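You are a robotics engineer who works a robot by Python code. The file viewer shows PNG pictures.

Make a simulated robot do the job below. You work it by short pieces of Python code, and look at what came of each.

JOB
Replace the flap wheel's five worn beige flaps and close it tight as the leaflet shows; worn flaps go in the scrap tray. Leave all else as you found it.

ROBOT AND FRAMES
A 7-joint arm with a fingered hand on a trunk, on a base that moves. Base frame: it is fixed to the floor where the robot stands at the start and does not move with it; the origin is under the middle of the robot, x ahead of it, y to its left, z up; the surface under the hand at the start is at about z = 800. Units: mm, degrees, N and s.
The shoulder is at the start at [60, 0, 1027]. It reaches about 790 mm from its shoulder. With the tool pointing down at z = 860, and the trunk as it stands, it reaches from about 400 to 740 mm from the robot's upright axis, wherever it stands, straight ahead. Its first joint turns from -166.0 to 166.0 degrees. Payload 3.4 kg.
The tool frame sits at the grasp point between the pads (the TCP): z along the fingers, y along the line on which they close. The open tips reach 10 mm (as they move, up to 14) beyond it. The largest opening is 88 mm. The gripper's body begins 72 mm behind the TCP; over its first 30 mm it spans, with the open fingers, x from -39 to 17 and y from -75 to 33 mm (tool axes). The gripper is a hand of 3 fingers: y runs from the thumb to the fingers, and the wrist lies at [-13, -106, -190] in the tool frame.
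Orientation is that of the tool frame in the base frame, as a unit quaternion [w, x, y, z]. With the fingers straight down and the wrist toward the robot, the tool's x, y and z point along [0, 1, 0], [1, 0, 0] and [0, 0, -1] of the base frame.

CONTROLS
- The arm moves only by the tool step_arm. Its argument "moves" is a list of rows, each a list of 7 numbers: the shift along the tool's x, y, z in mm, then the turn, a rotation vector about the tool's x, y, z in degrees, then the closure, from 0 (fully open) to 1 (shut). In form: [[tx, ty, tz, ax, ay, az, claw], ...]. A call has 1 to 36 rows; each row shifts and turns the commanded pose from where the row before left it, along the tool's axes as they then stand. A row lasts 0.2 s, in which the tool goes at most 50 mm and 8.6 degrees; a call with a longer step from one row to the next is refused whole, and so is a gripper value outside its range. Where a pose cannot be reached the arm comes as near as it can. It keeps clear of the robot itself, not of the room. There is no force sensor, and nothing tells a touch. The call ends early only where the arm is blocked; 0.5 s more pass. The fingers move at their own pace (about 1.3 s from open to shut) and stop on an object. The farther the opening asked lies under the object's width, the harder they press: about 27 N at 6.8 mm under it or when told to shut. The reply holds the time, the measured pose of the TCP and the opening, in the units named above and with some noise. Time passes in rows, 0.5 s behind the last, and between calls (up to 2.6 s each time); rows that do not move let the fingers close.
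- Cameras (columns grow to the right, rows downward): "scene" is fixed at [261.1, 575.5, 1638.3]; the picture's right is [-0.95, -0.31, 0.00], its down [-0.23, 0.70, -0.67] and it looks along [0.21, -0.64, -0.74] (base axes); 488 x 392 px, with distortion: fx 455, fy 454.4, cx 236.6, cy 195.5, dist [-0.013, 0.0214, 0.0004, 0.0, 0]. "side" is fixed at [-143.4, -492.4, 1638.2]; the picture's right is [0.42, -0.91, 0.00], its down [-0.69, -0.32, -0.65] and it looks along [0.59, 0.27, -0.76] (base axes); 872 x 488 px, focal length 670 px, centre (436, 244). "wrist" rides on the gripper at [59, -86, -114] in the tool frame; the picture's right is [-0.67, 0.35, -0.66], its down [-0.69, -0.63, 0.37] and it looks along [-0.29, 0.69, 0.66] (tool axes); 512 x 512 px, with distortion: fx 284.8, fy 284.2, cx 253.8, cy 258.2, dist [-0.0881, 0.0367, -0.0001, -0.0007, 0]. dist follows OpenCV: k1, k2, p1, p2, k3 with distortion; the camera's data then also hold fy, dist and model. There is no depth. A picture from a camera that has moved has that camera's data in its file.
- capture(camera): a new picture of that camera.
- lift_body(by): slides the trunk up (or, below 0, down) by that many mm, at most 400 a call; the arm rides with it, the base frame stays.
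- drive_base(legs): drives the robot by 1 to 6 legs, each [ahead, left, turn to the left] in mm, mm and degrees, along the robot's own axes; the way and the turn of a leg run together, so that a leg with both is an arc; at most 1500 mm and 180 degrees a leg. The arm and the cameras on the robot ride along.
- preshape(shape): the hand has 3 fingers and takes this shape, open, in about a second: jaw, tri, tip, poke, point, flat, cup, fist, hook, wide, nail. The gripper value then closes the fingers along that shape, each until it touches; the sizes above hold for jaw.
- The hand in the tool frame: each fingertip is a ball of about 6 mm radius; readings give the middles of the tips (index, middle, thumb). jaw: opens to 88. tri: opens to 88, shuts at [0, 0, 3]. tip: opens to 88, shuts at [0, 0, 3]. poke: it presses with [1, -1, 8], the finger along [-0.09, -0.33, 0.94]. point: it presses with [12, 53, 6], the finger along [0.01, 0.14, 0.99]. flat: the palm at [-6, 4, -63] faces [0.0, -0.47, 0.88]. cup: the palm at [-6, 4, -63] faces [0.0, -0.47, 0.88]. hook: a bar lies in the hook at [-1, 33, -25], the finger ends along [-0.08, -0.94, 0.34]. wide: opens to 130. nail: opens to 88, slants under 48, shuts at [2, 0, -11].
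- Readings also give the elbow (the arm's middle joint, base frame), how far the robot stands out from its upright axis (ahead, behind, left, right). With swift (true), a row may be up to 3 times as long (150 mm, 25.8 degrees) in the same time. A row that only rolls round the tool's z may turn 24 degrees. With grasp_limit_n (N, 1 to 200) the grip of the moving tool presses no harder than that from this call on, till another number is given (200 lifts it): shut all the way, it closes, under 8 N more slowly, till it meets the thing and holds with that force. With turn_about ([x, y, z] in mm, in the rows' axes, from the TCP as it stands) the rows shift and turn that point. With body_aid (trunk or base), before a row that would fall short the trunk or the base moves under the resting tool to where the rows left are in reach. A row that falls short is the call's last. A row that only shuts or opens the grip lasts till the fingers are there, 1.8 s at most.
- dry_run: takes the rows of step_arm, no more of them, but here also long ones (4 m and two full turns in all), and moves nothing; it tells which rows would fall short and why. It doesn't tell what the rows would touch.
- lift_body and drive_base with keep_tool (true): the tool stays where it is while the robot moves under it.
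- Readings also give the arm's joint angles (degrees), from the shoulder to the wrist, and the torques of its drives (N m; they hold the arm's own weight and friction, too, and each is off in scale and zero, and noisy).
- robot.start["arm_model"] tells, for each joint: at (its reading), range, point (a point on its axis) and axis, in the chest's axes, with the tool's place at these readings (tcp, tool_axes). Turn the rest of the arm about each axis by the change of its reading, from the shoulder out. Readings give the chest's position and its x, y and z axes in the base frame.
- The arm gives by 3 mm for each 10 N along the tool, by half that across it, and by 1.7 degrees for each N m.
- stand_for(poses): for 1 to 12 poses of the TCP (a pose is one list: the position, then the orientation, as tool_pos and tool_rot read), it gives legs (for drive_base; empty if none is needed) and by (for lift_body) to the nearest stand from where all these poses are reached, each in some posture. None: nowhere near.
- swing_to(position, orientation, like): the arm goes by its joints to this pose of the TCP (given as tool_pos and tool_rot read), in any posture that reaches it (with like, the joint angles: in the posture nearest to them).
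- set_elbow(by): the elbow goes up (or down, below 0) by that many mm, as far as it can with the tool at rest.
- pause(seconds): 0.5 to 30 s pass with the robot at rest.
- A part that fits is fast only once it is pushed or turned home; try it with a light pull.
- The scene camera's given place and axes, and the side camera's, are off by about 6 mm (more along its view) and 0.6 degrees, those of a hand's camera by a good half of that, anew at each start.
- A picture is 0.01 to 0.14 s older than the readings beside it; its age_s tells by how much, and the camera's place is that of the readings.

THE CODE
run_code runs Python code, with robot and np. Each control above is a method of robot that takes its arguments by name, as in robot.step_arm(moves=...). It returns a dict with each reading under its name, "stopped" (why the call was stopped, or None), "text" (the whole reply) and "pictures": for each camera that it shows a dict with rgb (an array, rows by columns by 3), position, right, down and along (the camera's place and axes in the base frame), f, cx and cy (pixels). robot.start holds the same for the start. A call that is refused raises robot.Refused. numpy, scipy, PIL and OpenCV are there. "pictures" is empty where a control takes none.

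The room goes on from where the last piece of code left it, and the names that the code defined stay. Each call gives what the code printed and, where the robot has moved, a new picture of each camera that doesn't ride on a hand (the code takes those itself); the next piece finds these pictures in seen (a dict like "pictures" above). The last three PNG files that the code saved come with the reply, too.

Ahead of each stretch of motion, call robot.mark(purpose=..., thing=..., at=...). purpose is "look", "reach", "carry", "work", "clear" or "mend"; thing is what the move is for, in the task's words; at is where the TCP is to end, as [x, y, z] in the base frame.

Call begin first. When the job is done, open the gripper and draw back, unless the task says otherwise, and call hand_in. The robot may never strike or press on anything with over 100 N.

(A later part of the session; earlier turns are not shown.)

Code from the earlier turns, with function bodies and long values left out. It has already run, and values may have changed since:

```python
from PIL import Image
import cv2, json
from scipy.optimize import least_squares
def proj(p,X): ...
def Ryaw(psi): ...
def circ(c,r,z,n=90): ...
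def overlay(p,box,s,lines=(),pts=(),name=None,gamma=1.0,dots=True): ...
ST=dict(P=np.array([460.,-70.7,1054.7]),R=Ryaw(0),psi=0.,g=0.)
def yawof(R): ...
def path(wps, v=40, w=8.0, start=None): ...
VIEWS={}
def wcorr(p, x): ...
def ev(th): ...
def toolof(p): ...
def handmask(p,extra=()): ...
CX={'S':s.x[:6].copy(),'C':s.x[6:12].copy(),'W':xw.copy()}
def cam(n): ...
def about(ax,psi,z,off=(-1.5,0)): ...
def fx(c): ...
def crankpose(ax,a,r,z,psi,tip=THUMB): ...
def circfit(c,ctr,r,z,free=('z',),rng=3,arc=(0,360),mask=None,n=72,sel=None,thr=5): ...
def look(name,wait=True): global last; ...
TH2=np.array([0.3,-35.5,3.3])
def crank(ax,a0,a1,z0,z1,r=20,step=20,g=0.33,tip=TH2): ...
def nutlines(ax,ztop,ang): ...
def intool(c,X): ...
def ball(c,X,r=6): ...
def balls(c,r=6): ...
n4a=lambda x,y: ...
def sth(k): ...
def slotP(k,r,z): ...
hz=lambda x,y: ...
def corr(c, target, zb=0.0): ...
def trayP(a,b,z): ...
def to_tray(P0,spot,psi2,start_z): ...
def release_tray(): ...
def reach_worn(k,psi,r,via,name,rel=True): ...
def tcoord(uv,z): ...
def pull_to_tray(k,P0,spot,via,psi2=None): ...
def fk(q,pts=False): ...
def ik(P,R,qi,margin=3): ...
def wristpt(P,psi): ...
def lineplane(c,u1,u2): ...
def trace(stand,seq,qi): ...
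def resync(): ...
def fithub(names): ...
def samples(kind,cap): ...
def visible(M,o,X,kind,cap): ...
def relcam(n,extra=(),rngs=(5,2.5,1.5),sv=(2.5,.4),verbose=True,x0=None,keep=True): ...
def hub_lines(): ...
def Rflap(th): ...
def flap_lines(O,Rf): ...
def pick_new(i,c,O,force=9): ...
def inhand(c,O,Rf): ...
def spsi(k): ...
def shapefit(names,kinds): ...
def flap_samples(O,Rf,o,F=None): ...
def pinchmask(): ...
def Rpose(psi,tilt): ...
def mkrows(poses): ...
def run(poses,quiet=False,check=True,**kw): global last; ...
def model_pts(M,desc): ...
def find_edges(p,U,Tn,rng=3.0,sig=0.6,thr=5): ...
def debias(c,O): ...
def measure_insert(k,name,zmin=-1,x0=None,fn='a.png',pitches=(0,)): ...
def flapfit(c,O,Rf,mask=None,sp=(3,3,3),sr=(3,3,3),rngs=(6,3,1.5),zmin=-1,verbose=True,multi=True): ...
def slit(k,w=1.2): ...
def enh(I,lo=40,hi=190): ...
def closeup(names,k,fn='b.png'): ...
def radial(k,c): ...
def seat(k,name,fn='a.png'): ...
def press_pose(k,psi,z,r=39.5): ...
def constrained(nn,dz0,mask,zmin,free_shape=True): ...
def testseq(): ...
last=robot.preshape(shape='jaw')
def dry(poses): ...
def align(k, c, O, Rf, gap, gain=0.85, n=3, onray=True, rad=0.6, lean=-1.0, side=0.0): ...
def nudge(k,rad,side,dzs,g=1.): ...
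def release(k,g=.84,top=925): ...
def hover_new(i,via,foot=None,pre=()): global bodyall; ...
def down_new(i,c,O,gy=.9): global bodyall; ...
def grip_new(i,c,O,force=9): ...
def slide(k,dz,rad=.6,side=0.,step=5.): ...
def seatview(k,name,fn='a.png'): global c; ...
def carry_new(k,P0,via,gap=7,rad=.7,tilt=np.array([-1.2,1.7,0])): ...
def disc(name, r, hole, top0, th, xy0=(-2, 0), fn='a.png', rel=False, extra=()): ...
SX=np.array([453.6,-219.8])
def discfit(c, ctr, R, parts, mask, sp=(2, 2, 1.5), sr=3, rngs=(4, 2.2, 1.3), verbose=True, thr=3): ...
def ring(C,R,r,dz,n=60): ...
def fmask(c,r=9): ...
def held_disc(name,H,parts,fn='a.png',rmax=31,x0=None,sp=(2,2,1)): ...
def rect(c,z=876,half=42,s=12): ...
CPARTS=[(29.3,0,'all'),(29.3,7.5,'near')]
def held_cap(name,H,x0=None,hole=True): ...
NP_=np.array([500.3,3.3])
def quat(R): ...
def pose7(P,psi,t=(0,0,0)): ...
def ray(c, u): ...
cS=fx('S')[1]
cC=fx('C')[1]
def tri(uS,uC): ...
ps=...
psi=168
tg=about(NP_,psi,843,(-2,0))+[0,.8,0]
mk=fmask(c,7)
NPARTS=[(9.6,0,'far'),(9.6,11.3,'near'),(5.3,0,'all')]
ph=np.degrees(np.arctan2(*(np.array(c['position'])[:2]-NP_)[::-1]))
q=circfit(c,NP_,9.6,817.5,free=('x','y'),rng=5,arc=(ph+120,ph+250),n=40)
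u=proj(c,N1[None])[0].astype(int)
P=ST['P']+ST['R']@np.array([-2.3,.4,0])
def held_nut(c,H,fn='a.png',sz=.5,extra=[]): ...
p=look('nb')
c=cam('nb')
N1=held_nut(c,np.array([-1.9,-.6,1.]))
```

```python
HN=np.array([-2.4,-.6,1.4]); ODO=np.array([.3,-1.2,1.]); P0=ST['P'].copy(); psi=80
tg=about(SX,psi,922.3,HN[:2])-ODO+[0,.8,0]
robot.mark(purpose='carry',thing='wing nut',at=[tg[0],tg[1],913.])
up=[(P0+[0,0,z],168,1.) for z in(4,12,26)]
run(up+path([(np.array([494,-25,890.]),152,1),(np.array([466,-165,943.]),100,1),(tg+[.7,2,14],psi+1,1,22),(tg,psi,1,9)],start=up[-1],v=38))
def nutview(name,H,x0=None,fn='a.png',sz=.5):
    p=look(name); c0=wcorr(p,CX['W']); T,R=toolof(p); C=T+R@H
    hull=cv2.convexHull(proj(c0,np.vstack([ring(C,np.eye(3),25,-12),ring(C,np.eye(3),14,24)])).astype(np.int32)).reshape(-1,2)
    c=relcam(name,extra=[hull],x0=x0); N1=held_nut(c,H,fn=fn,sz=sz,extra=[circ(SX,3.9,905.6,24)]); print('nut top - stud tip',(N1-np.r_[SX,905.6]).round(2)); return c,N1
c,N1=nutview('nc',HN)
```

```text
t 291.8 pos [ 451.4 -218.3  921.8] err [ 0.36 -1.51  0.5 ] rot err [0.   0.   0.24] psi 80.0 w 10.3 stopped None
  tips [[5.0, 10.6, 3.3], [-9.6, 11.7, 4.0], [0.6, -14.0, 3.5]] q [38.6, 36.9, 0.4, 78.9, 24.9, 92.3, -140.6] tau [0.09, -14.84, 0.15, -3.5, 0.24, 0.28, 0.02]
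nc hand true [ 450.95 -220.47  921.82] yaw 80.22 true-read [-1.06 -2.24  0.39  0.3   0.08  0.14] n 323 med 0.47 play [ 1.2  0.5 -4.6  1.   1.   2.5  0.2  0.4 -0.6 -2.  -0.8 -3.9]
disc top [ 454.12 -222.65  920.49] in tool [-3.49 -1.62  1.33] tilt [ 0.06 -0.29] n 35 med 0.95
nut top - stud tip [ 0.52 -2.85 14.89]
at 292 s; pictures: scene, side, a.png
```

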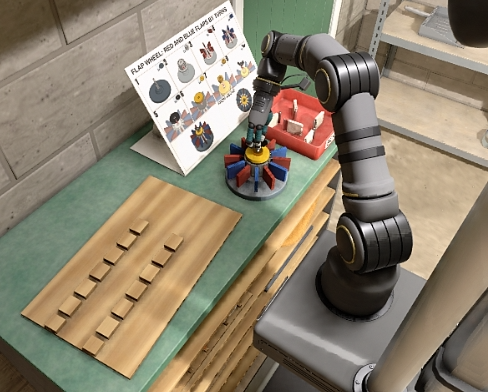

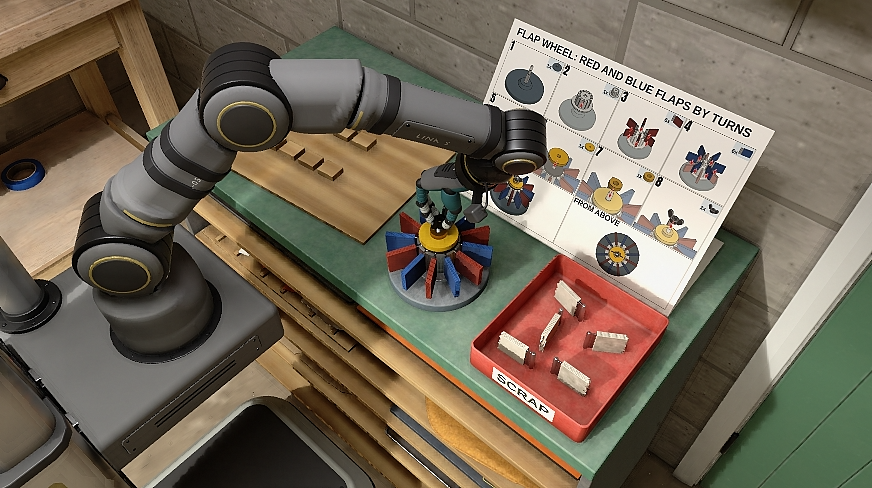

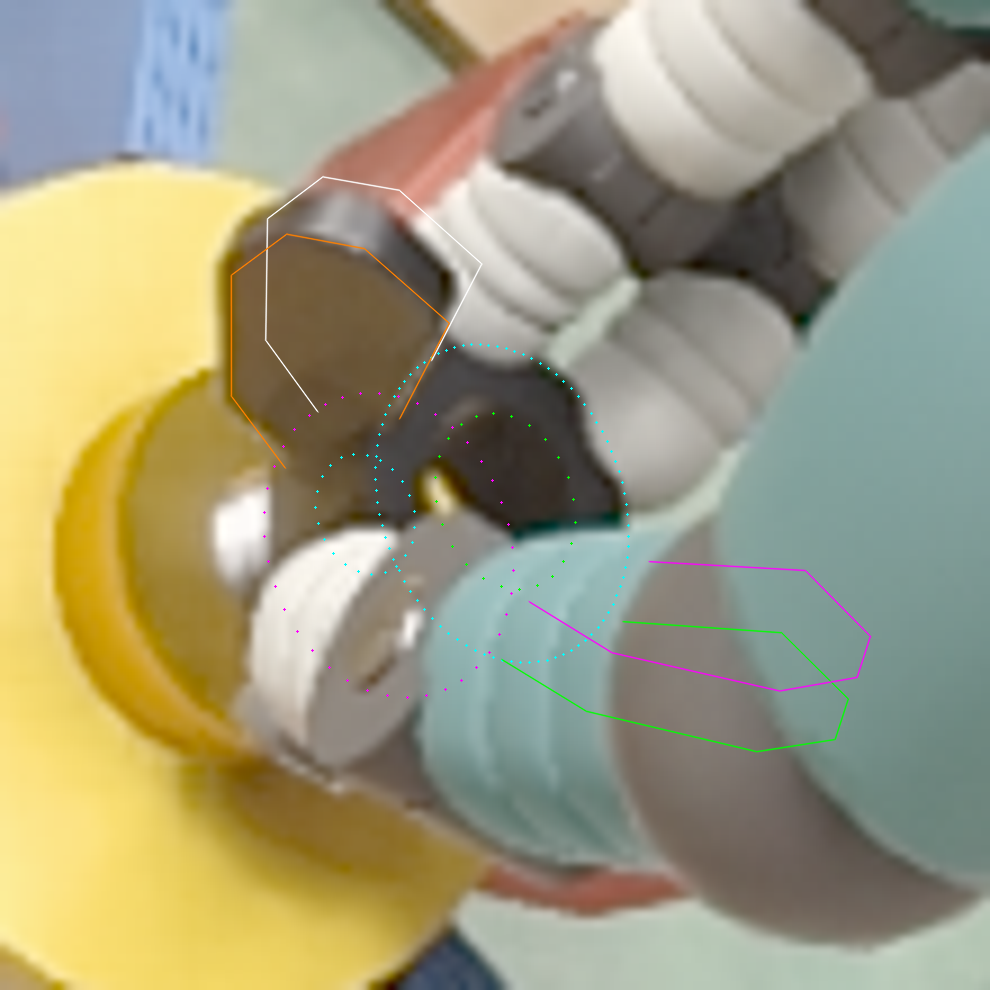

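```python
def edges(n,box,s=9):
    im=np.clip(VIEWS[n]['rgb'],1,255).mean(2); I=np.array(Image.fromarray(np.log(im).astype(np.float32)).crop(box).resize(((box[2]-box[0])*s,(box[3]-box[1])*s),Image.BICUBIC))
    g=np.hypot(*np.gradient(cv2.GaussianBlur(I,(0,0),3))); return np.clip(g/np.percentile(g,97),0,1)**.8*255
cb=cam('nb'); cb['T'],cb['R']=toolof(VIEWS['nb']); u=proj(cb,(cb['T']+cb['R']@[-2.19,-.9,1.05])[None])[0].astype(int); box=(u[0]-38,u[1]-42,u[0]+32,u[1]+38); NBOX=box
a,b=edges('nb',box,7),edges('nc',box,7)
H=np.array([-2.3,-.75,1.2]); N1=c['T']+c['R']@H
Ia=overlay(c,box,7,[ring(N1,np.eye(3),5.3,0,24),ring(N1,np.eye(3),9.6,11.3,40),ring(N1,np.eye(3),9.6,0,40),ring(N1,np.eye(3),5.3,11.3,30),circ(SX,4.8,904.2,24)],gamma=.4)
Image.fromarray(np.hstack([np.stack([a,b,b],2).astype(np.uint8),Ia])).save('a.png')
print(N1-np.r_[SX,905.6])
# the stud, seen under the nut, and the spacer as a check on the hand's place
S_,_=discfit(c,np.array([453.6,-219.,896.]),np.eye(3),[(12.7,0,'near'),(12.7,7.8,'near')],fmask(c,7),sp=(2,2,.1),sr=.1,rngs=(2.2,1.5,1.2))
C_,_=discfit(c,np.array([453.76,-218.8,888.1]),np.eye(3),CPARTS,fmask(c,9),sp=(2,2,.1),sr=.1,rngs=(2.2,1.5,1.2))
```

```text
[-0.51 -1.79 15.02]
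disc top [ 453.63 -219.82  896.01] in tool [-2.52  0.94 25.82] tilt [0.01 0.01] n 41 med 0.46
disc top [ 453.73 -219.64  888.12] in tool [-2.59  1.08 33.71] tilt [ 0.03 -0.  ] n 75 med 0.49
at 292 s; pictures: a.png
```

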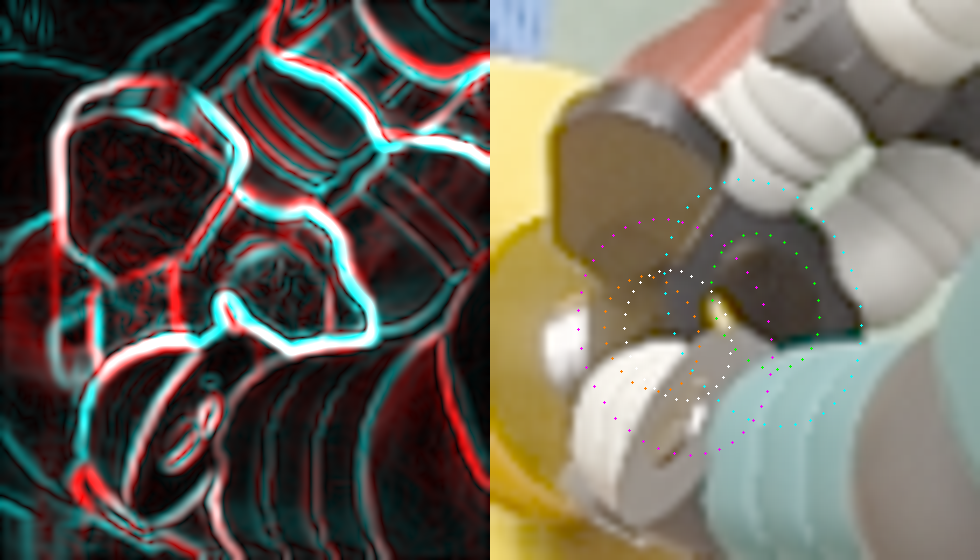

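```python
HN=np.array([-2.3,-.75,1.2])
def nutview(name,x0=None,fn='a.png'):
    p=look(name); c0=wcorr(p,CX['W']); T,R=toolof(p); C=T+R@HN
    hull=cv2.convexHull(proj(c0,np.vstack([ring(C,np.eye(3),25,-12),ring(C,np.eye(3),14,24)])).astype(np.int32)).reshape(-1,2)
    c=relcam(name,extra=[hull],x0=x0); N1=c['T']+c['R']@HN; print('nut top - stud tip (if unslipped)',(N1-np.r_[SX,905.6]).round(2))
    a,b=edges('nb',NBOX,7),edges(name,NBOX,7)
    Ia=overlay(c,NBOX,7,[ring(N1,np.eye(3),5.3,0,24),ring(N1,np.eye(3),9.6,11.3,40),ring(N1,np.eye(3),9.6,0,40),circ(SX,3.9,905.6,24)],gamma=.4)
    Image.fromarray(np.hstack([np.stack([a,b,b],2).astype(np.uint8),Ia])).save(fn); return c,N1
P=ST['P']+[.5,2.0,0]
run([(P+[0,0,dz],80,1.) for dz in(-.3,-2.2)])
c,N1=nutview('nd',x0=c['x'])
```

```text
t 293.0 pos [ 452.7 -216.2  918. ] err [ 1.16 -1.41 -1.1 ] rot err [0.01 0.11 0.24] psi 80 w 10.3 stopped None
  tips [[5.0, 10.6, 3.3], [-9.6, 11.7, 4.0], [0.6, -14.0, 3.5]] q [38.5, 36.8, 0.4, 79.3, 24.8, 91.7, -140.7] tau [-0.41, -13.72, 0.69, -3.57, 0.39, 0.29, 0.05]
nd hand true [ 451.54 -219.17  919.11] yaw 80.29 true-read [-1.15 -2.49  0.15  0.26 -0.03  0.12] n 312 med 0.49 play [ 1.2  0.5 -4.6  1.2  1.2  2.7  0.4  0.4 -0.6 -2.1 -0.8 -4. ]
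nut top - stud tip (if unslipped) [ 0.08 -0.49 12.31]
at 293 s; pictures: scene, side, a.png
```

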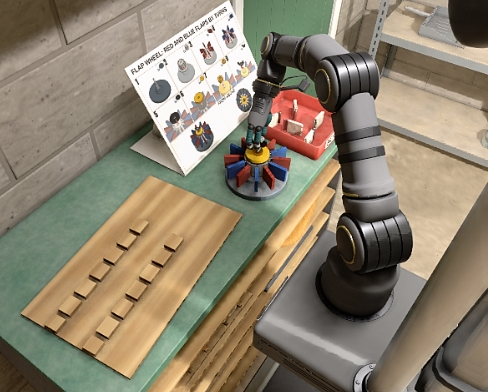

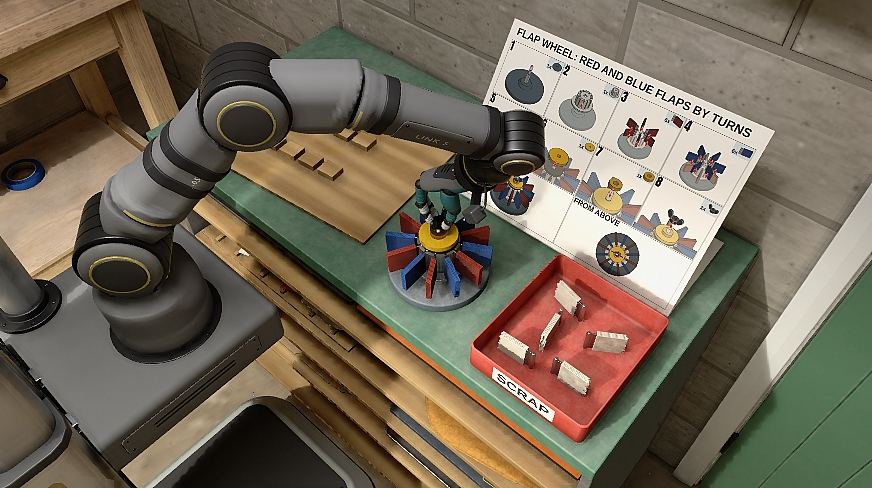

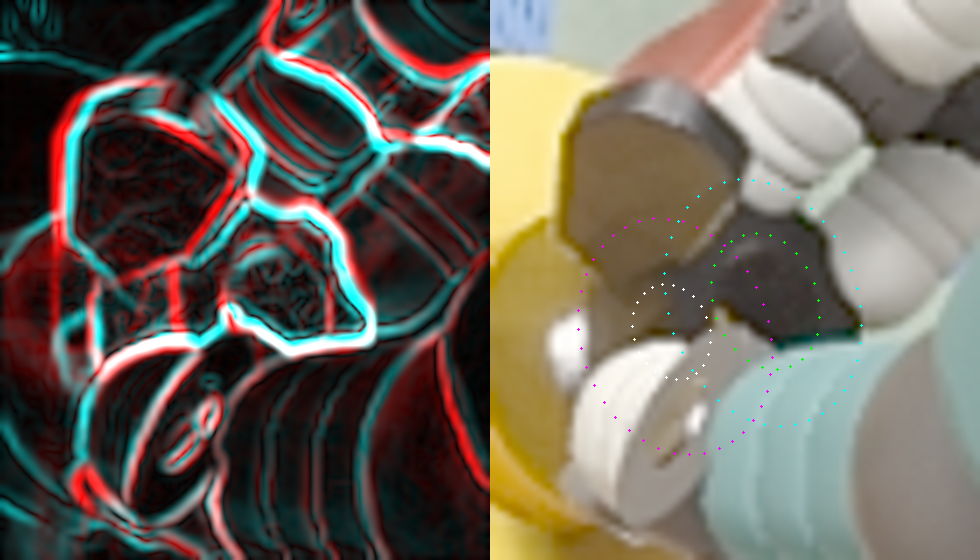

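```python
ims=[overlay(cam(n),NBOX,7,gamma=.38) for n in('nb','nc','nd')]
ca=cam('na'); ca['T'],ca['R']=toolof(VIEWS['na']); u=proj(ca,np.array([[501.87,4.61,817.81]]))[0].astype(int); BA=(u[0]-38,u[1]-42,u[0]+32,u[1]+38); print(BA,NBOX)
Image.fromarray(np.vstack([np.hstack(ims[:2]),np.hstack([ims[2],overlay(ca,BA,7,gamma=.38)])])).save('a.png')
for n in('nc','nd'): print(VIEWS[n]['read']['joint torques'])
```

```text
(np.int64(179), np.int64(279), np.int64(249), np.int64(359)) (np.int64(200), np.int64(269), np.int64(270), np.int64(349))
[0.09, -14.84, 0.15, -3.5, 0.24, 0.28, 0.02]
[-0.41, -13.72, 0.69, -3.57, 0.39, 0.29, 0.05]
at 293 s; pictures: a.png
```

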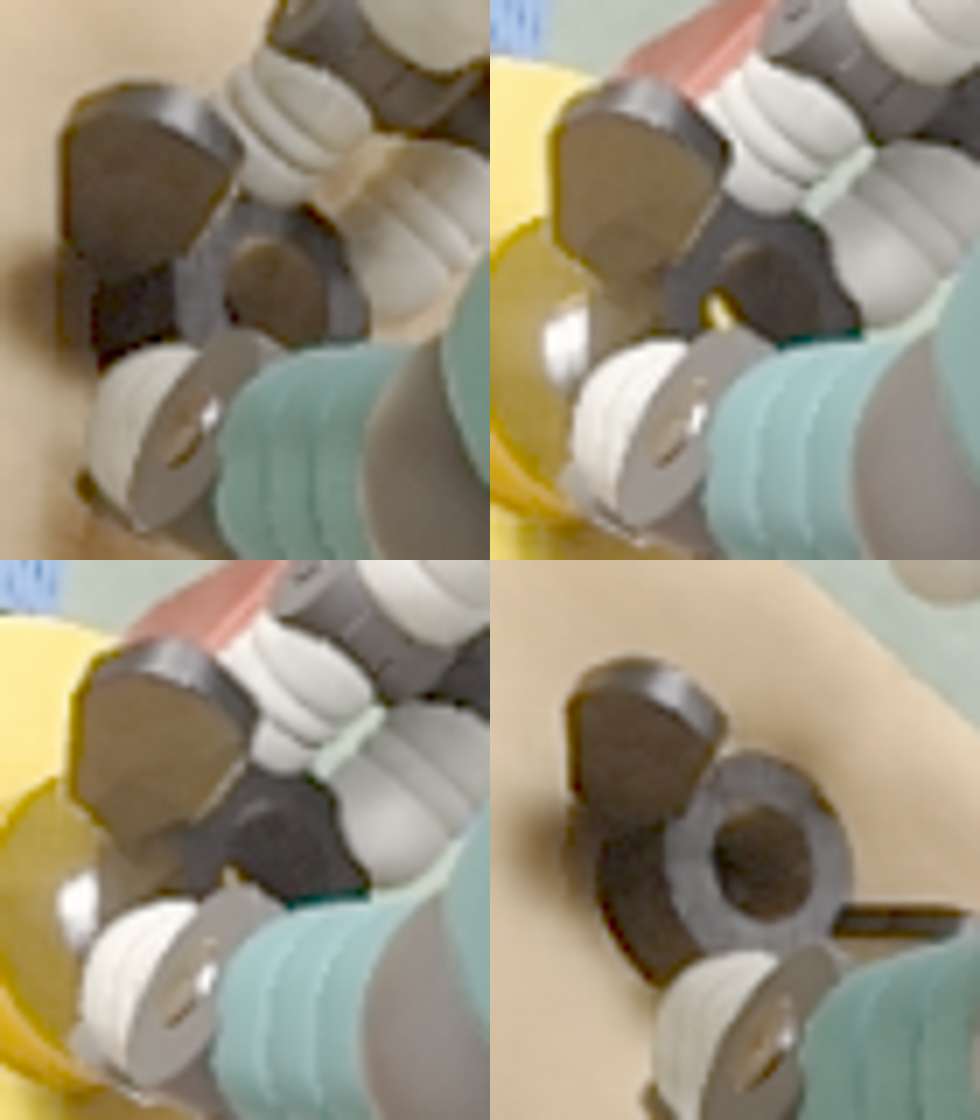

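```python
HN=np.array([-2.75,-.1,2.1])
P=ST['P']+[-1.1,0,0]
run([(P+[0,0,dz],80,1.) for dz in(0,-1.2,-2.8)])
c,N1=nutview('ne',x0=c['x'])
```

```text
t 293.9 pos [ 449.8 -216.3  916.3] err [-0.64 -1.51  0.  ] rot err [0.01 0.11 0.24] psi 80 w 10.3 stopped None
  tips [[5.0, 10.6, 3.3], [-9.1, 11.6, 2.8], [1.8, -13.1, 2.6]] q [38.5, 36.8, 0.4, 79.9, 24.8, 91.3, -141.0] tau [-0.47, -13.67, 0.93, -3.32, 0.59, 0.45, 0.0]
ne hand true [ 450.38 -218.81  916.72] yaw 80.31 true-read [-2.28 -1.35  1.23  0.25 -0.    0.1 ] n 309 med 0.45 play [ 1.2  0.5 -4.6  1.3  1.2  2.7  0.4  0.5 -0.6 -2.1 -0.9 -4. ]
nut top - stud tip (if unslipped) [-0.53  0.43  9.02]
at 294 s; pictures: scene, side, a.png
```

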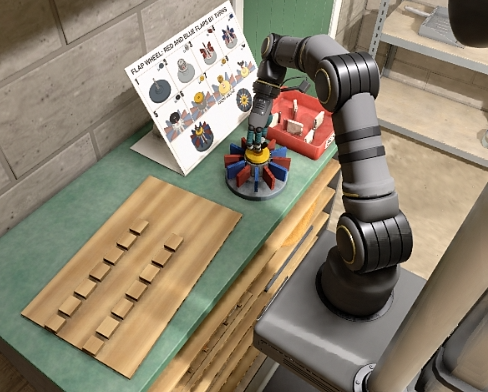

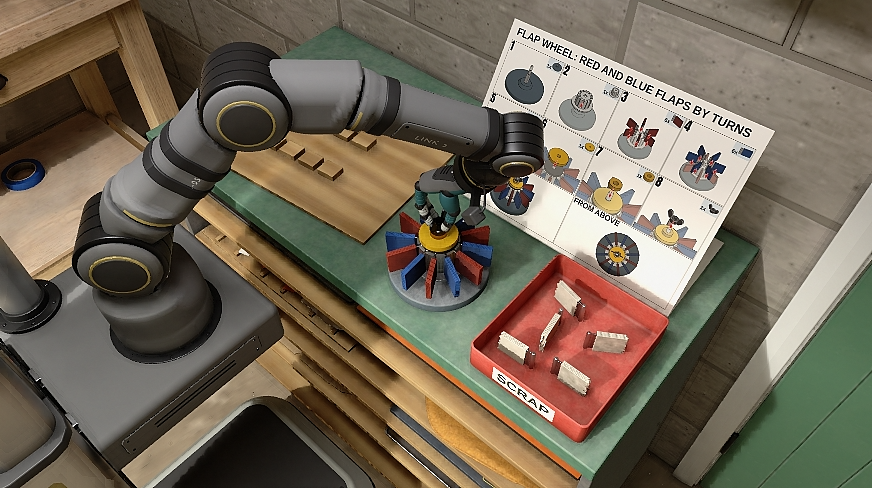

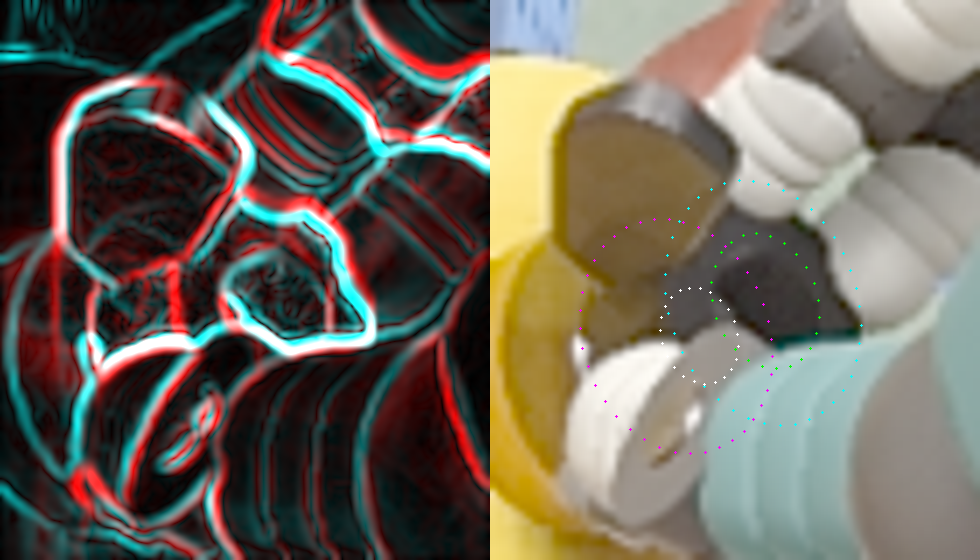

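```python
P=ST['P']+[.3,-.5,0]
run([(P+[0,0,dz],80,1.) for dz in(-1,-2.2,-3.4)])
c,N1=nutview('nf',x0=c['x'])
```

```text
t 294.8 pos [ 451.2 -217.   914.1] err [ 0.46 -1.71  1.2 ] rot err [0.01 0.11 0.24] psi 80 w 10.3 stopped None
  tips [[4.6, 10.1, 3.3], [-9.1, 11.6, 2.8], [1.8, -13.1, 2.6]] q [38.6, 37.1, 0.4, 79.9, 24.8, 91.1, -141.1] tau [-0.97, -11.72, 1.01, -2.98, 0.47, 0.05, 0.07]
nf hand true [ 450.03 -219.03  914.68] yaw 80.3 true-read [-0.03 -1.49  0.65  0.41 -0.06  0.12] n 302 med 0.47 play [ 1.2  0.5 -4.6  1.3  1.2  2.7  0.3  0.4 -0.6 -2.1 -0.9 -3.9]
nut top - stud tip (if unslipped) [-0.88  0.22  6.98]
at 295 s; pictures: scene, side, a.png
```

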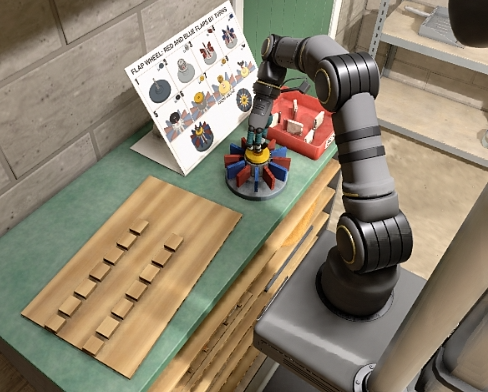

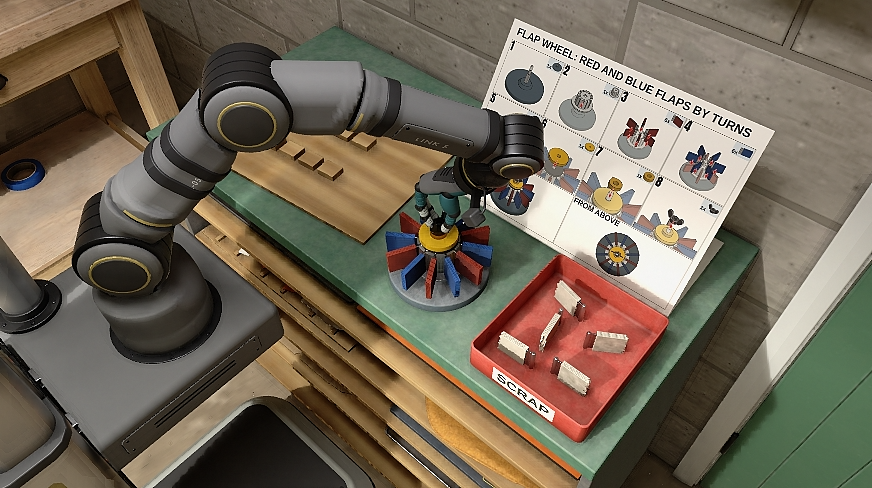

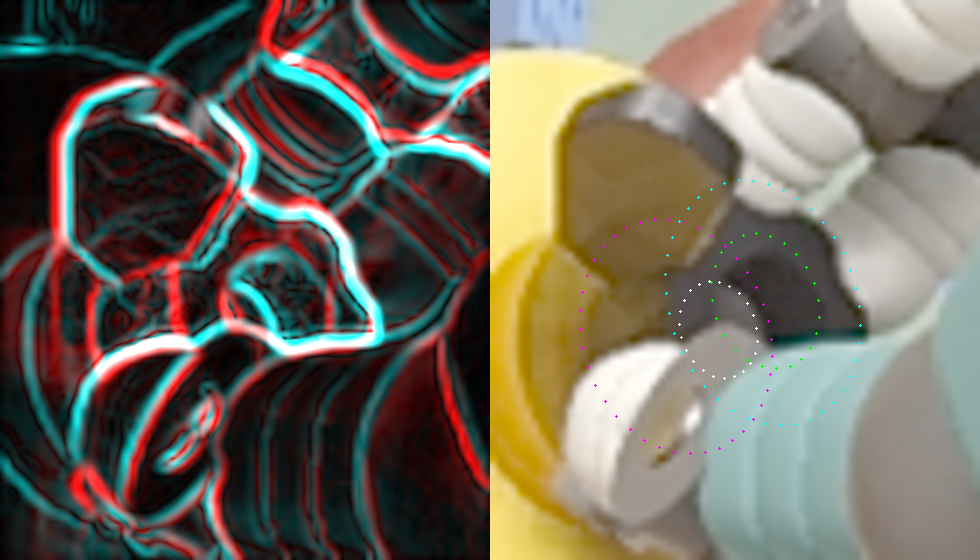

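```python
def cmdoff(psi): 
    xs=[-165,-106,-10,16,80,101]; return np.array([np.interp(psi,xs,[-.2,-1.8,-.4,-.3,.7,.8]),np.interp(psi,xs,[4.3,3.7,1.4,1.7,3.4,2.9]),0.])
def turnposes(p0,p1,z0,z1,off,g,step=8.4,blend=3):
    n=int(np.ceil(abs(p1-p0)/step)); d0=ST['P']-(about(SX,p0,z0,off)+cmdoff(p0)); out=[]
    for i in range(1,n+1):
        ps=p0+(p1-p0)*i/n; out.append((about(SX,ps,z0+(z1-z0)*i/n,off)+cmdoff(ps)+d0*max(0,1-i/blend),ps,g))
    return out
robot.mark(purpose='work',thing='wing nut',at=list(about(SX,-10,912.8,(-3,-.2))))
ps=turnposes(80,-10,913.3,912.8,(-3,-.2),1.); print(ST['P'],ps[0],ps[-1])
run(ps)
c,N1=nutview('ng')
```

```text
[ 450.74 -215.29  912.9 ] (array([ 450.96, -215.23,  912.99]), 71.81818181818181, 1.0) (array([ 453.92, -215.48,  912.8 ]), -10.0, 1.0)
t 297.5 pos [ 453.7 -215.6  912.1] err [-0.22 -0.12 -0.7 ] rot err [ 0.06 -0.25  0.27] psi -10.0 w 10.5 stopped None
  tips [[4.6, 10.1, 3.3], [-9.3, 12.1, 3.0], [-0.2, -13.8, 2.7]] q [36.1, 8.3, -5.5, 122.5, 54.0, 35.4, -90.2] tau [0.67, -8.84, -0.98, -3.59, 0.18, -0.43, -0.04]
ng hand true [ 454.33 -215.95  913.81] yaw -9.52 true-read [ 0.82  0.83 -0.05  0.11 -0.06  0.11] n 306 med 0.56 play [ 1.   0.6 -4.7  0.8  0.3  1.4 -1.1 -0.5 -0.7 -2.1 -0.9 -3.9]
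nut top - stud tip (if unslipped) [0.19 1.16 6.1 ]
at 298 s; pictures: scene, side, a.png
```

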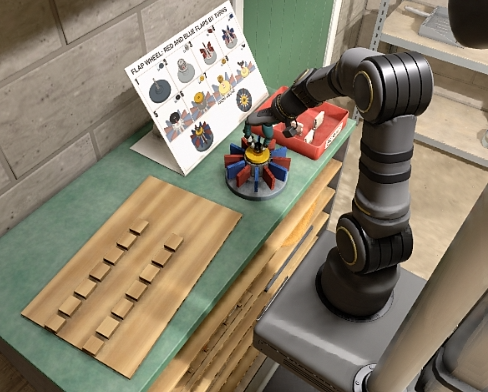

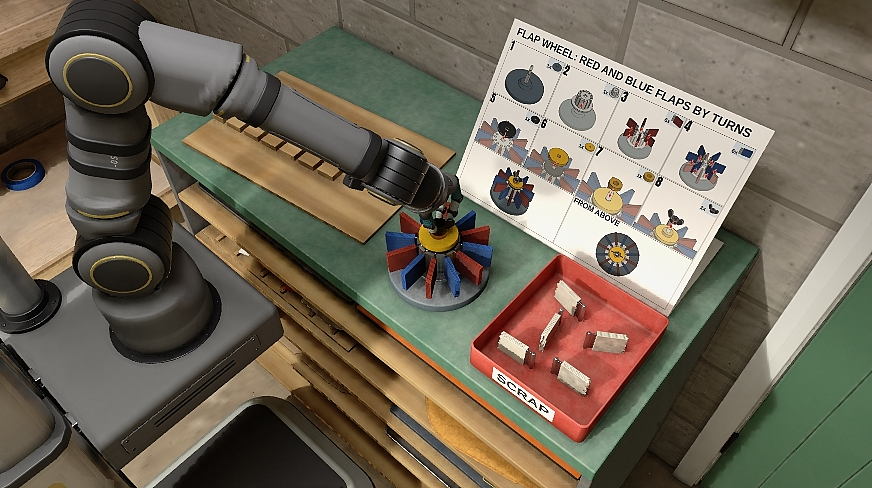

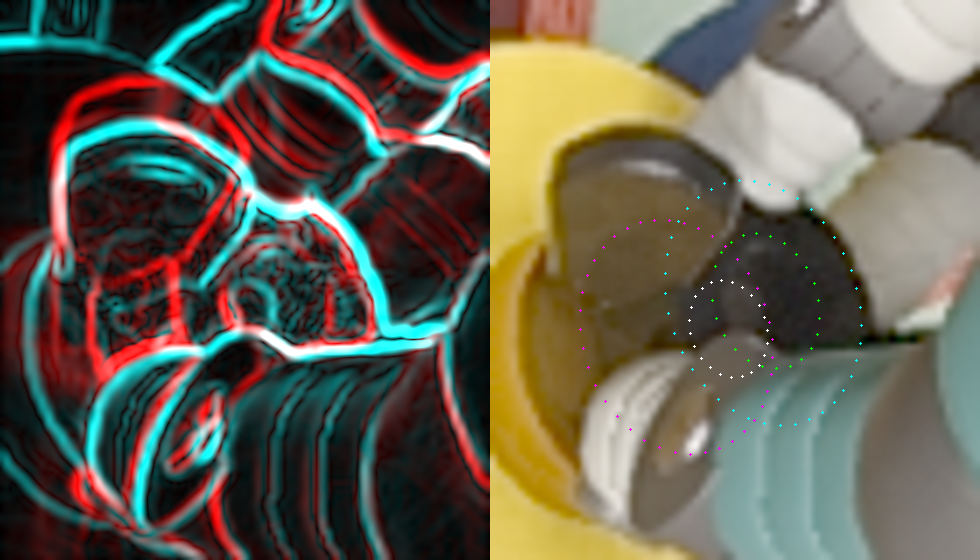

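```python
P=ST['P']+[0,-.8,-1.]
run([(ST['P'],-10,.33),(P,-10,.33)])
WG=np.array([[9.5,-8.5],[15.3,-7.3],[22.3,1.3],[22.9,7.3],[20.,11.],[14.,11.3],[9.5,2.]])
def wingpts(z,ang,ax=None,t=2.2):
    ax=SX if ax is None else ax
    return [np.array([np.r_[ax,z+h]+r*ev(a)+sd*ev(a+90) for r,h in WG]) for a in(ang,ang+180) for sd in(-t,t)]
def nutsil(c,z,ang,box,s=3,ax=None):
    ax=SX if ax is None else ax; m=np.zeros(((box[3]-box[1])*s,(box[2]-box[0])*s),np.uint8); W=wingpts(z,ang,ax)
    for X in(np.vstack(W[:2]),np.vstack(W[2:]),np.vstack([circ(ax,9.6,z,40),circ(ax,9.6,z-11.3,40)])):
        U=(proj(c,X)-box[:2]+.5)*s-.5; cv2.fillConvexPoly(m,cv2.convexHull(np.round(U*16).astype(np.int32)),255,cv2.LINE_AA,4)
    return m/255.
def nutpose(name,z0,a0=None,fn='a.png',fresh=True,x0=None):
    if fresh: p=look(name)
    p=VIEWS[name]; c0=wcorr(p,CX['W'])
    hull=cv2.convexHull(proj(c0,np.vstack([circ(SX,26,z0+12,24),circ(SX,16,888,24)])).astype(np.int32)).reshape(-1,2)
    c=relcam(name,extra=[hull],x0=x0) if fresh or 'rel' not in p else p['rel']
    u=proj(c,np.r_[SX,z0][None])[0].astype(int); box=(u[0]-55,u[1]-55,u[0]+55,u[1]+55); s=3
    im=cv2.resize(np.clip(c['rgb'],0,255)[box[1]:box[3],box[0]:box[2]].astype(np.float32),None,fx=s,fy=s,interpolation=cv2.INTER_CUBIC)
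    dark=np.clip((95-im.max(2))/35,-1,1); teal=(im[...,1]>im[...,0]+8); dark[teal]=0
    hm=cv2.resize(handmask(p)[box[1]:box[3],box[0]:box[2]],None,fx=s,fy=s,interpolation=cv2.INTER_NEAREST)>0; dark[hm]=0
    angs=np.arange(0,180,4.) if a0 is None else a0+np.arange(-30,31,3.)
    a=max(angs,key=lambda a:(nutsil(c,z0,a,box)*dark).sum()); a=max(a+np.arange(-4,4.1,.5),key=lambda a:(nutsil(c,z0,a,box)*dark).sum())
    ph=np.degrees(np.arctan2(*(np.array(c['position'])[:2]-SX)[::-1]))
    q=circfit(c,SX,9.55,z0,free=('z',),arc=(ph+115,ph+245),n=36,rng=2.2,thr=2); z=q['z']
    print('wings at %.1f, top z %.2f'%(a,z))
    overlay(c,box,9,[circ(SX,9.55,z,48),circ(SX,5.3,z,24),circ(SX,3.9,905.6,24),circ(SX,9.6,z-11.3,40)]+wingpts(z,a),gamma=.45,name=fn)
    return c,a,z
c,a,z=nutpose('nh',912.2)
```

```text
t 299.8 pos [ 453.4 -217.8  912.2] err [-0.52 -1.52  0.4 ] rot err [ 0.06 -0.25  0.34] psi -10 w 62.2 stopped None
  tips [[5.1, 35.0, 4.2], [-10.1, 34.4, 3.5], [-1.3, -35.7, 2.3]] q [36.2, 8.7, -5.5, 122.3, 54.3, 35.3, -90.6] tau [0.24, -8.51, -0.04, -3.85, 0.33, 0.07, 0.03]
nh hand true [ 455.06 -216.96  912.24] yaw -9.63 true-read [ 0.03  0.13  0.06  0.08 -0.05 -0.04] n 290 med 0.53 play [ 1.1  0.6 -4.7  0.7  0.2  1.3 -1.2 -0.6 -0.8 -2.1 -0.9 -3.9]
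{'x': 453.6, 'y': -219.8, 'r': 9.55, 'z': 912.71} n 35 med 0.2
wings at 96.0, top z 912.71
at 300 s; pictures: scene, side, a.png
```

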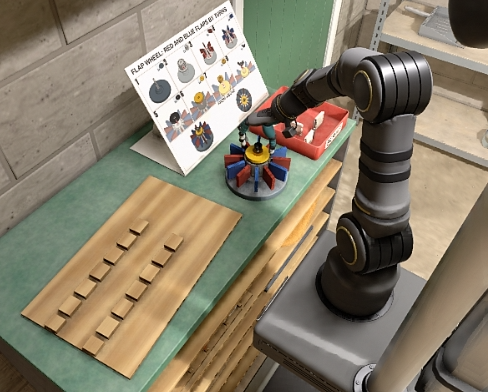

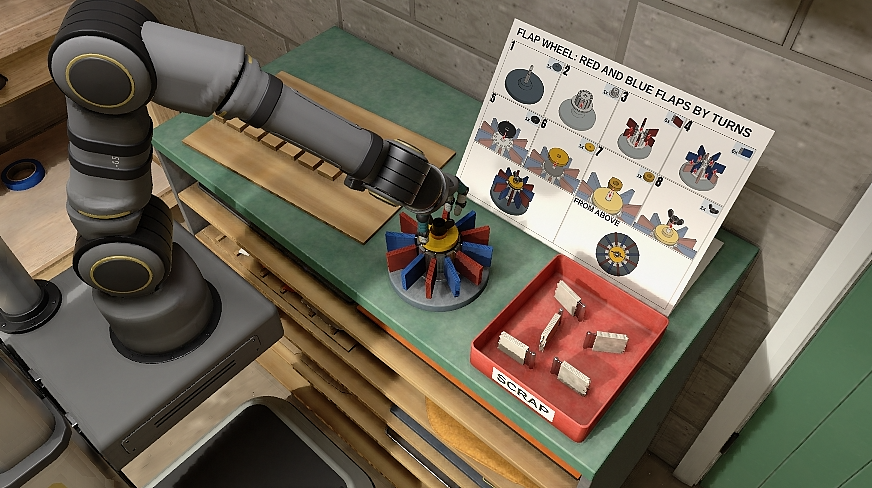

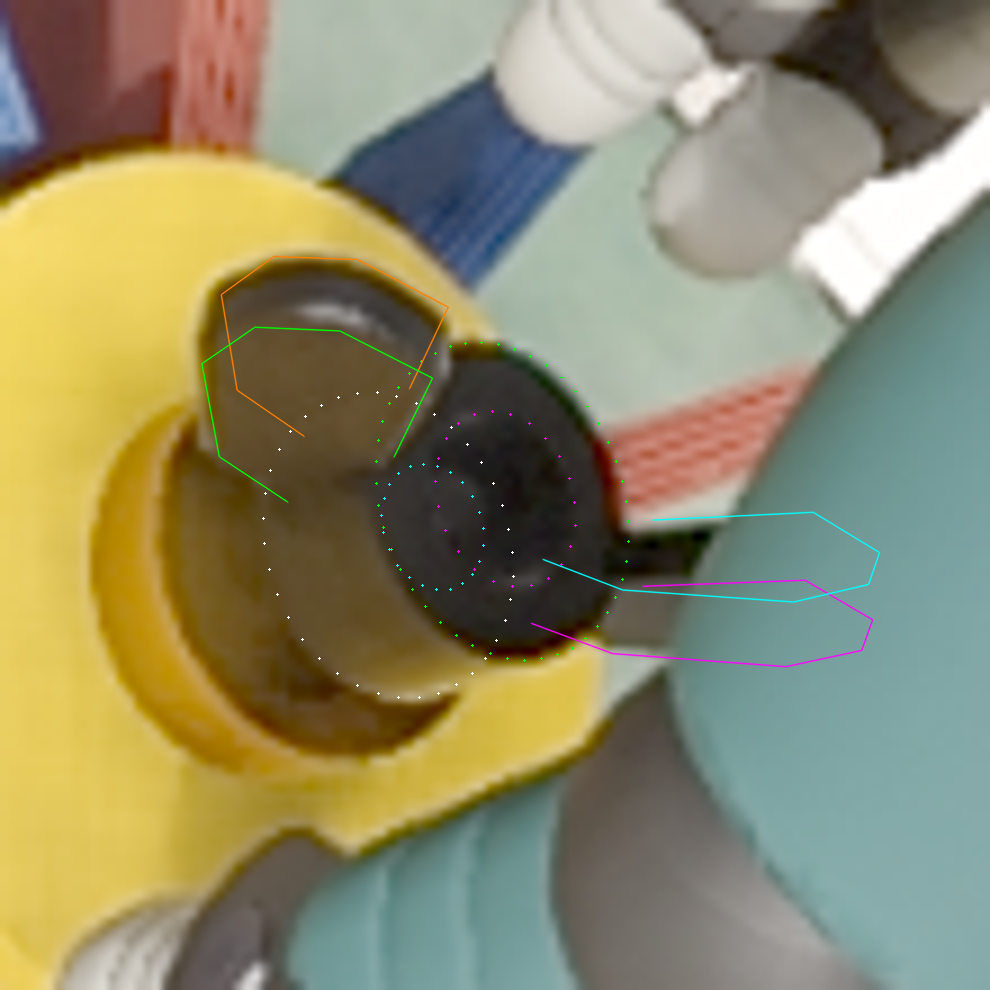

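```python
AXC=np.array([453.0,-218.7]); zb=912.4-2
robot.mark(purpose='work',thing='wing nut',at=list(crankpose(AXC,-520,20,zb-2.6,-10,TH2)))
lead=[(crankpose(AXC,a_,r_,z_,-10,TH2),-10,.33) for a_,r_,z_ in[(160,28,zb-.8),(141,22,zb-.3),(120,20,zb)]]
print(ST['P'],lead[0][0])
run(lead+crank(AXC,120,-520,zb,zb-2.6,step=20))
c,a,z=nutpose('ni',910,a0=175)
```

```text
[ 453.92 -216.28  911.8 ] [ 461.6  -215.58  912.9 ]
t 307.3 pos [ 468.6 -233.4  911.2] err [-0.51 -1.4   0.1 ] rot err [ 0.24 -0.1   0.1 ] psi -10 w 59.7 stopped None
  tips [[5.1, 35.0, 4.2], [-10.1, 34.4, 3.5], [-0.7, -37.9, 2.1]] q [36.7, 12.9, -4.1, 117.1, 53.2, 35.2, -88.3] tau [0.15, -10.23, 0.06, -3.49, 0.2, 0.32, 0.23]
ni hand true [ 470.21 -233.45  910.47] yaw -10.08 true-read [ 0.49  0.67  0.12 -0.05 -0.19 -0.1 ] n 272 med 0.43 play [ 0.9  0.4 -4.9  0.7  0.4  1.4 -1.  -0.6 -0.8 -2.1 -0.5 -3.3]
{'x': 453.6, 'y': -219.8, 'r': 9.55, 'z': 910.05} n 33 med 0.25
wings at 185.5, top z 910.05
at 307 s; pictures: scene, side, a.png
```

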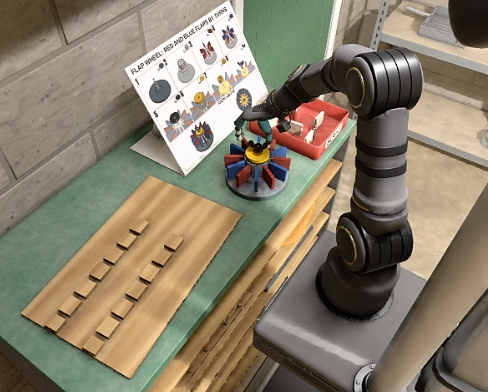

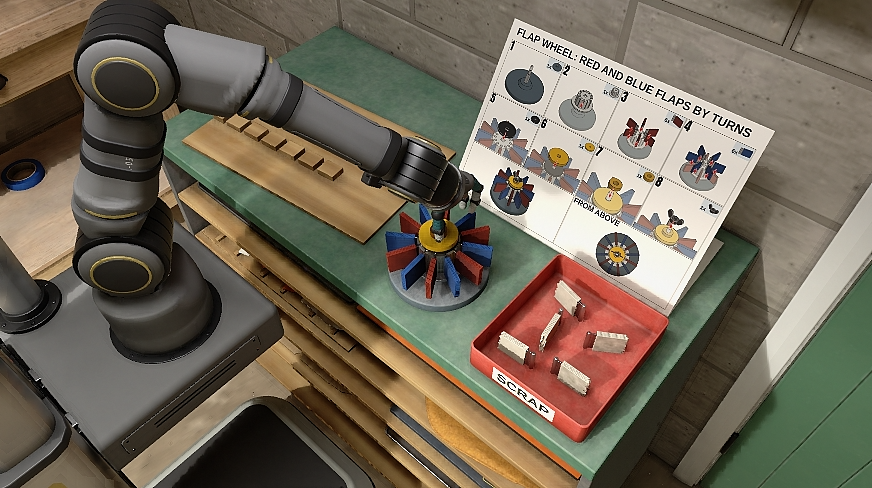

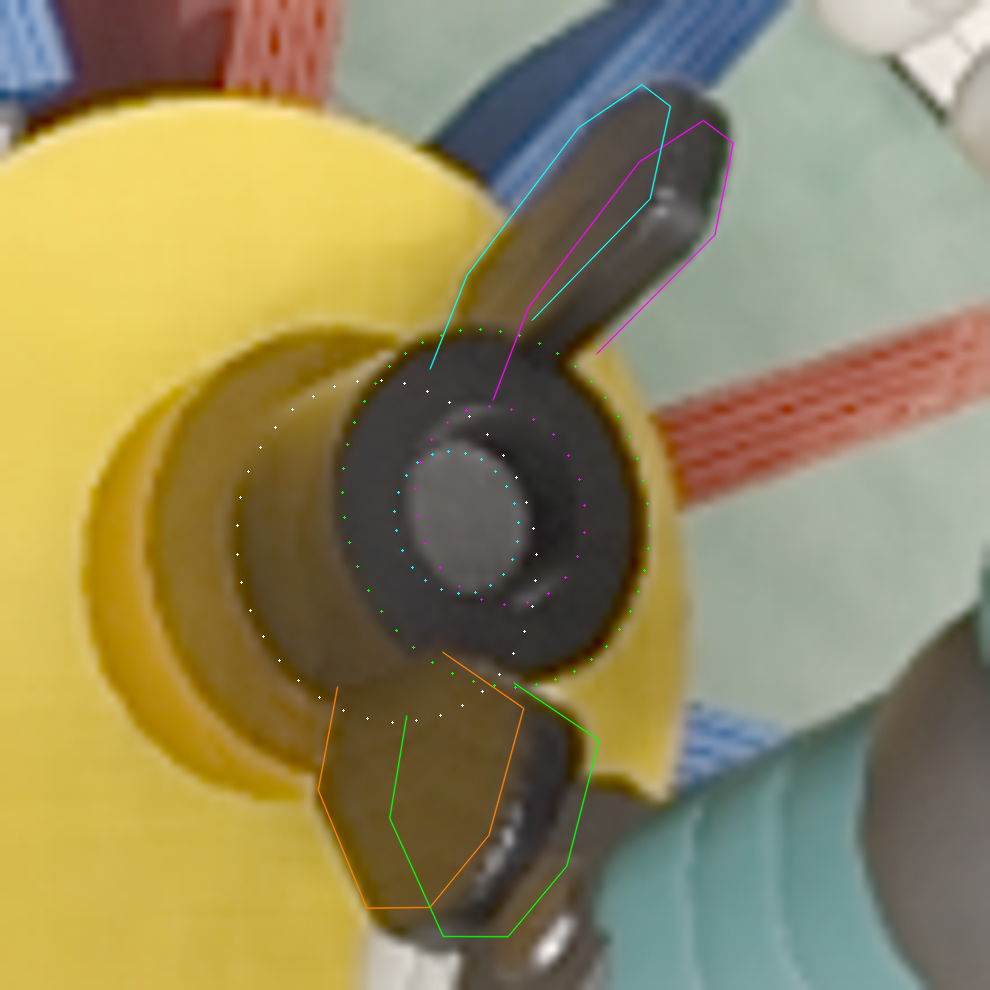

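```python
def nutrel(c,ax,z0,arc=110):
    ph=np.degrees(np.arctan2(*(np.array(c['position'])[:2]-ax)[::-1]))
    qs=circfit(c,ax,3.9,905.6,free=('x','y'),arc=(ph+180-arc,ph+180+arc),n=30,rng=2.,thr=1.5); ax=np.array([qs['x'],qs['y']])
    qn=circfit(c,ax,9.5,z0,free=('z',),arc=(ph+115,ph+245),n=36,rng=1.8,thr=2)
    qm=circfit(c,ax,9.5,z0,free=('z','r'),arc=(ph-50,ph+310),n=72,rng=1.8,thr=1.5)
    u=proj(c,np.r_[ax,z0][None])[0].astype(int)
    return overlay(c,(u[0]-30,u[1]-27,u[0]+24,u[1]+27),9,[circ(ax,qm['r'],qm['z'],48),circ(ax,3.9,905.6,24),circ(ax,qm['r'],qm['z']-11.3,48)],gamma=.45)
c1=VIEWS['n1']['rel']; c4=VIEWS['n4'].get('rel') or cam('n4')
for nm,cc in(('n1',c1),('n4',c4)):
    u=ray(cc,np.array([0,0.]))
def studguess(cc,px): o,d=ray(cc,np.array(px,float)); return (o+d*(905.6-o[2])/d[2])[:2]
ims=[nutrel(c1,studguess(c1,(170+155/2.4,250+130/2.4)),906),nutrel(c4,studguess(c4,(170+(1139-1008)/2.4,250+131/2.4)),906.2),nutrel(c,SX,909.8,arc=75)]
Image.fromarray(np.hstack(ims)).save('a.png')
```

```text
{'x': 456.5, 'y': -221.95, 'r': 3.9, 'z': 905.6} n 30 med 0.09
{'x': 456.5, 'y': -221.95, 'r': 9.5, 'z': 906.51} n 34 med 0.3
{'x': 456.5, 'y': -221.95, 'r': 9.9, 'z': 906.01} n 64 med 0.34
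{'x': 453.73, 'y': -219.58, 'r': 3.9, 'z': 905.6} n 30 med 0.15
{'x': 453.73, 'y': -219.58, 'r': 9.5, 'z': 906.5} n 34 med 0.38
{'x': 453.73, 'y': -219.58, 'r': 9.83, 'z': 906.04} n 66 med 0.37
{'x': 454.02, 'y': -219.93, 'r': 3.9, 'z': 905.6} n 30 med 0.19
{'x': 454.02, 'y': -219.93, 'r': 9.5, 'z': 909.64} n 33 med 0.33
{'x': 454.02, 'y': -219.93, 'r': 9.94, 'z': 909.03} n 65 med 0.28
at 307 s; pictures: a.png
```

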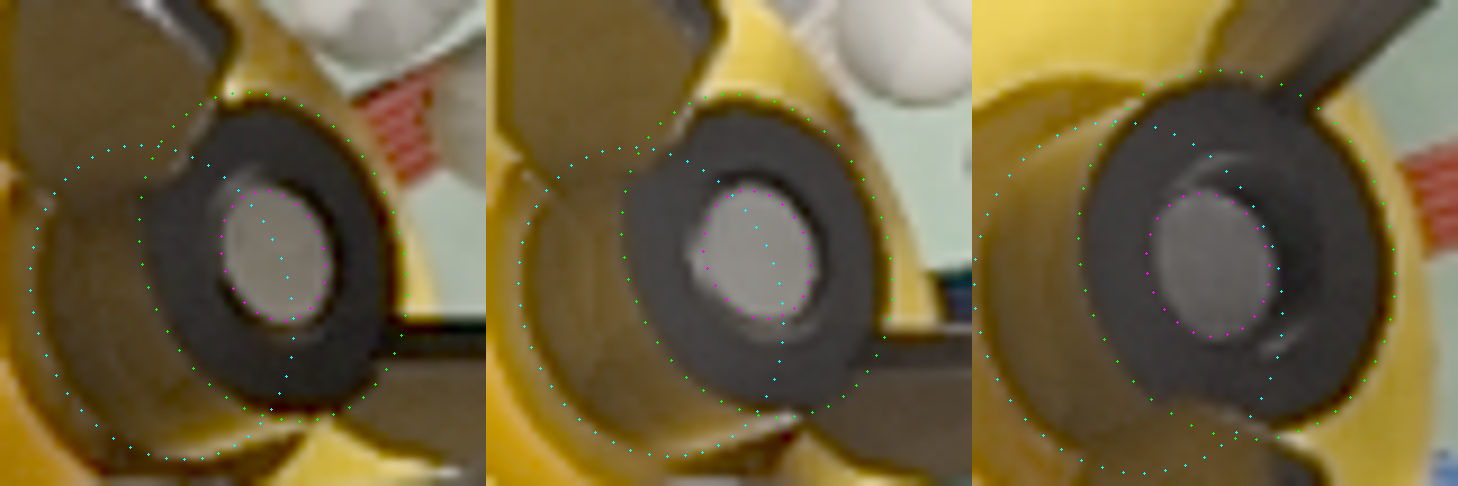

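```python
AXC2=AXC+1.3*ev(-10)[:2]; zb=909.3-1.5
robot.mark(purpose='work',thing='wing nut',at=list(crankpose(AXC2,-1060,19,zb-2.2,-10,TH2)))
run(crank(AXC2,-520,-1060,zb,zb-2.2,r=19,step=20))
c,a,z=nutpose('nj',907.3,a0=0)
Image.fromarray(nutrel(c,SX,907.2,arc=100)).save('b.png')
```

```text
t 313.3 pos [ 507.9 -219.3  908.9] err [ 0.86 -0.41  0.  ] rot err [ 0.15 -0.18 -0.07] psi -10 w 57.6 stopped None
  tips [[5.1, 35.0, 4.2], [-10.1, 34.4, 3.5], [1.9, -34.5, 3.4]] q [32.8, 15.0, -1.7, 114.5, 51.3, 31.3, -81.6] tau [0.47, -10.25, -0.19, -4.55, 0.34, -0.5, -0.02]
nj hand true [ 507.69 -219.49  909.51] yaw -10.28 true-read [ 0.64 -0.78  1.06  0.1   0.06 -0.19] n 195 med 0.5 play [ 0.8  0.3 -4.9  1.1  0.9  2.1 -1.1 -0.1 -0.9 -2.3 -0.5 -3.6]
{'x': 453.6, 'y': -219.8, 'r': 9.55, 'z': 908.28} n 35 med 0.24
wings at -5.5, top z 908.28
{'x': 453.81, 'y': -220.48, 'r': 3.9, 'z': 905.6} n 30 med 0.16
{'x': 453.81, 'y': -220.48, 'r': 9.5, 'z': 907.37} n 36 med 0.36
{'x': 453.81, 'y': -220.48, 'r': 9.95, 'z': 906.65} n 65 med 0.24
at 314 s; pictures: scene, side, a.png, b.png
```

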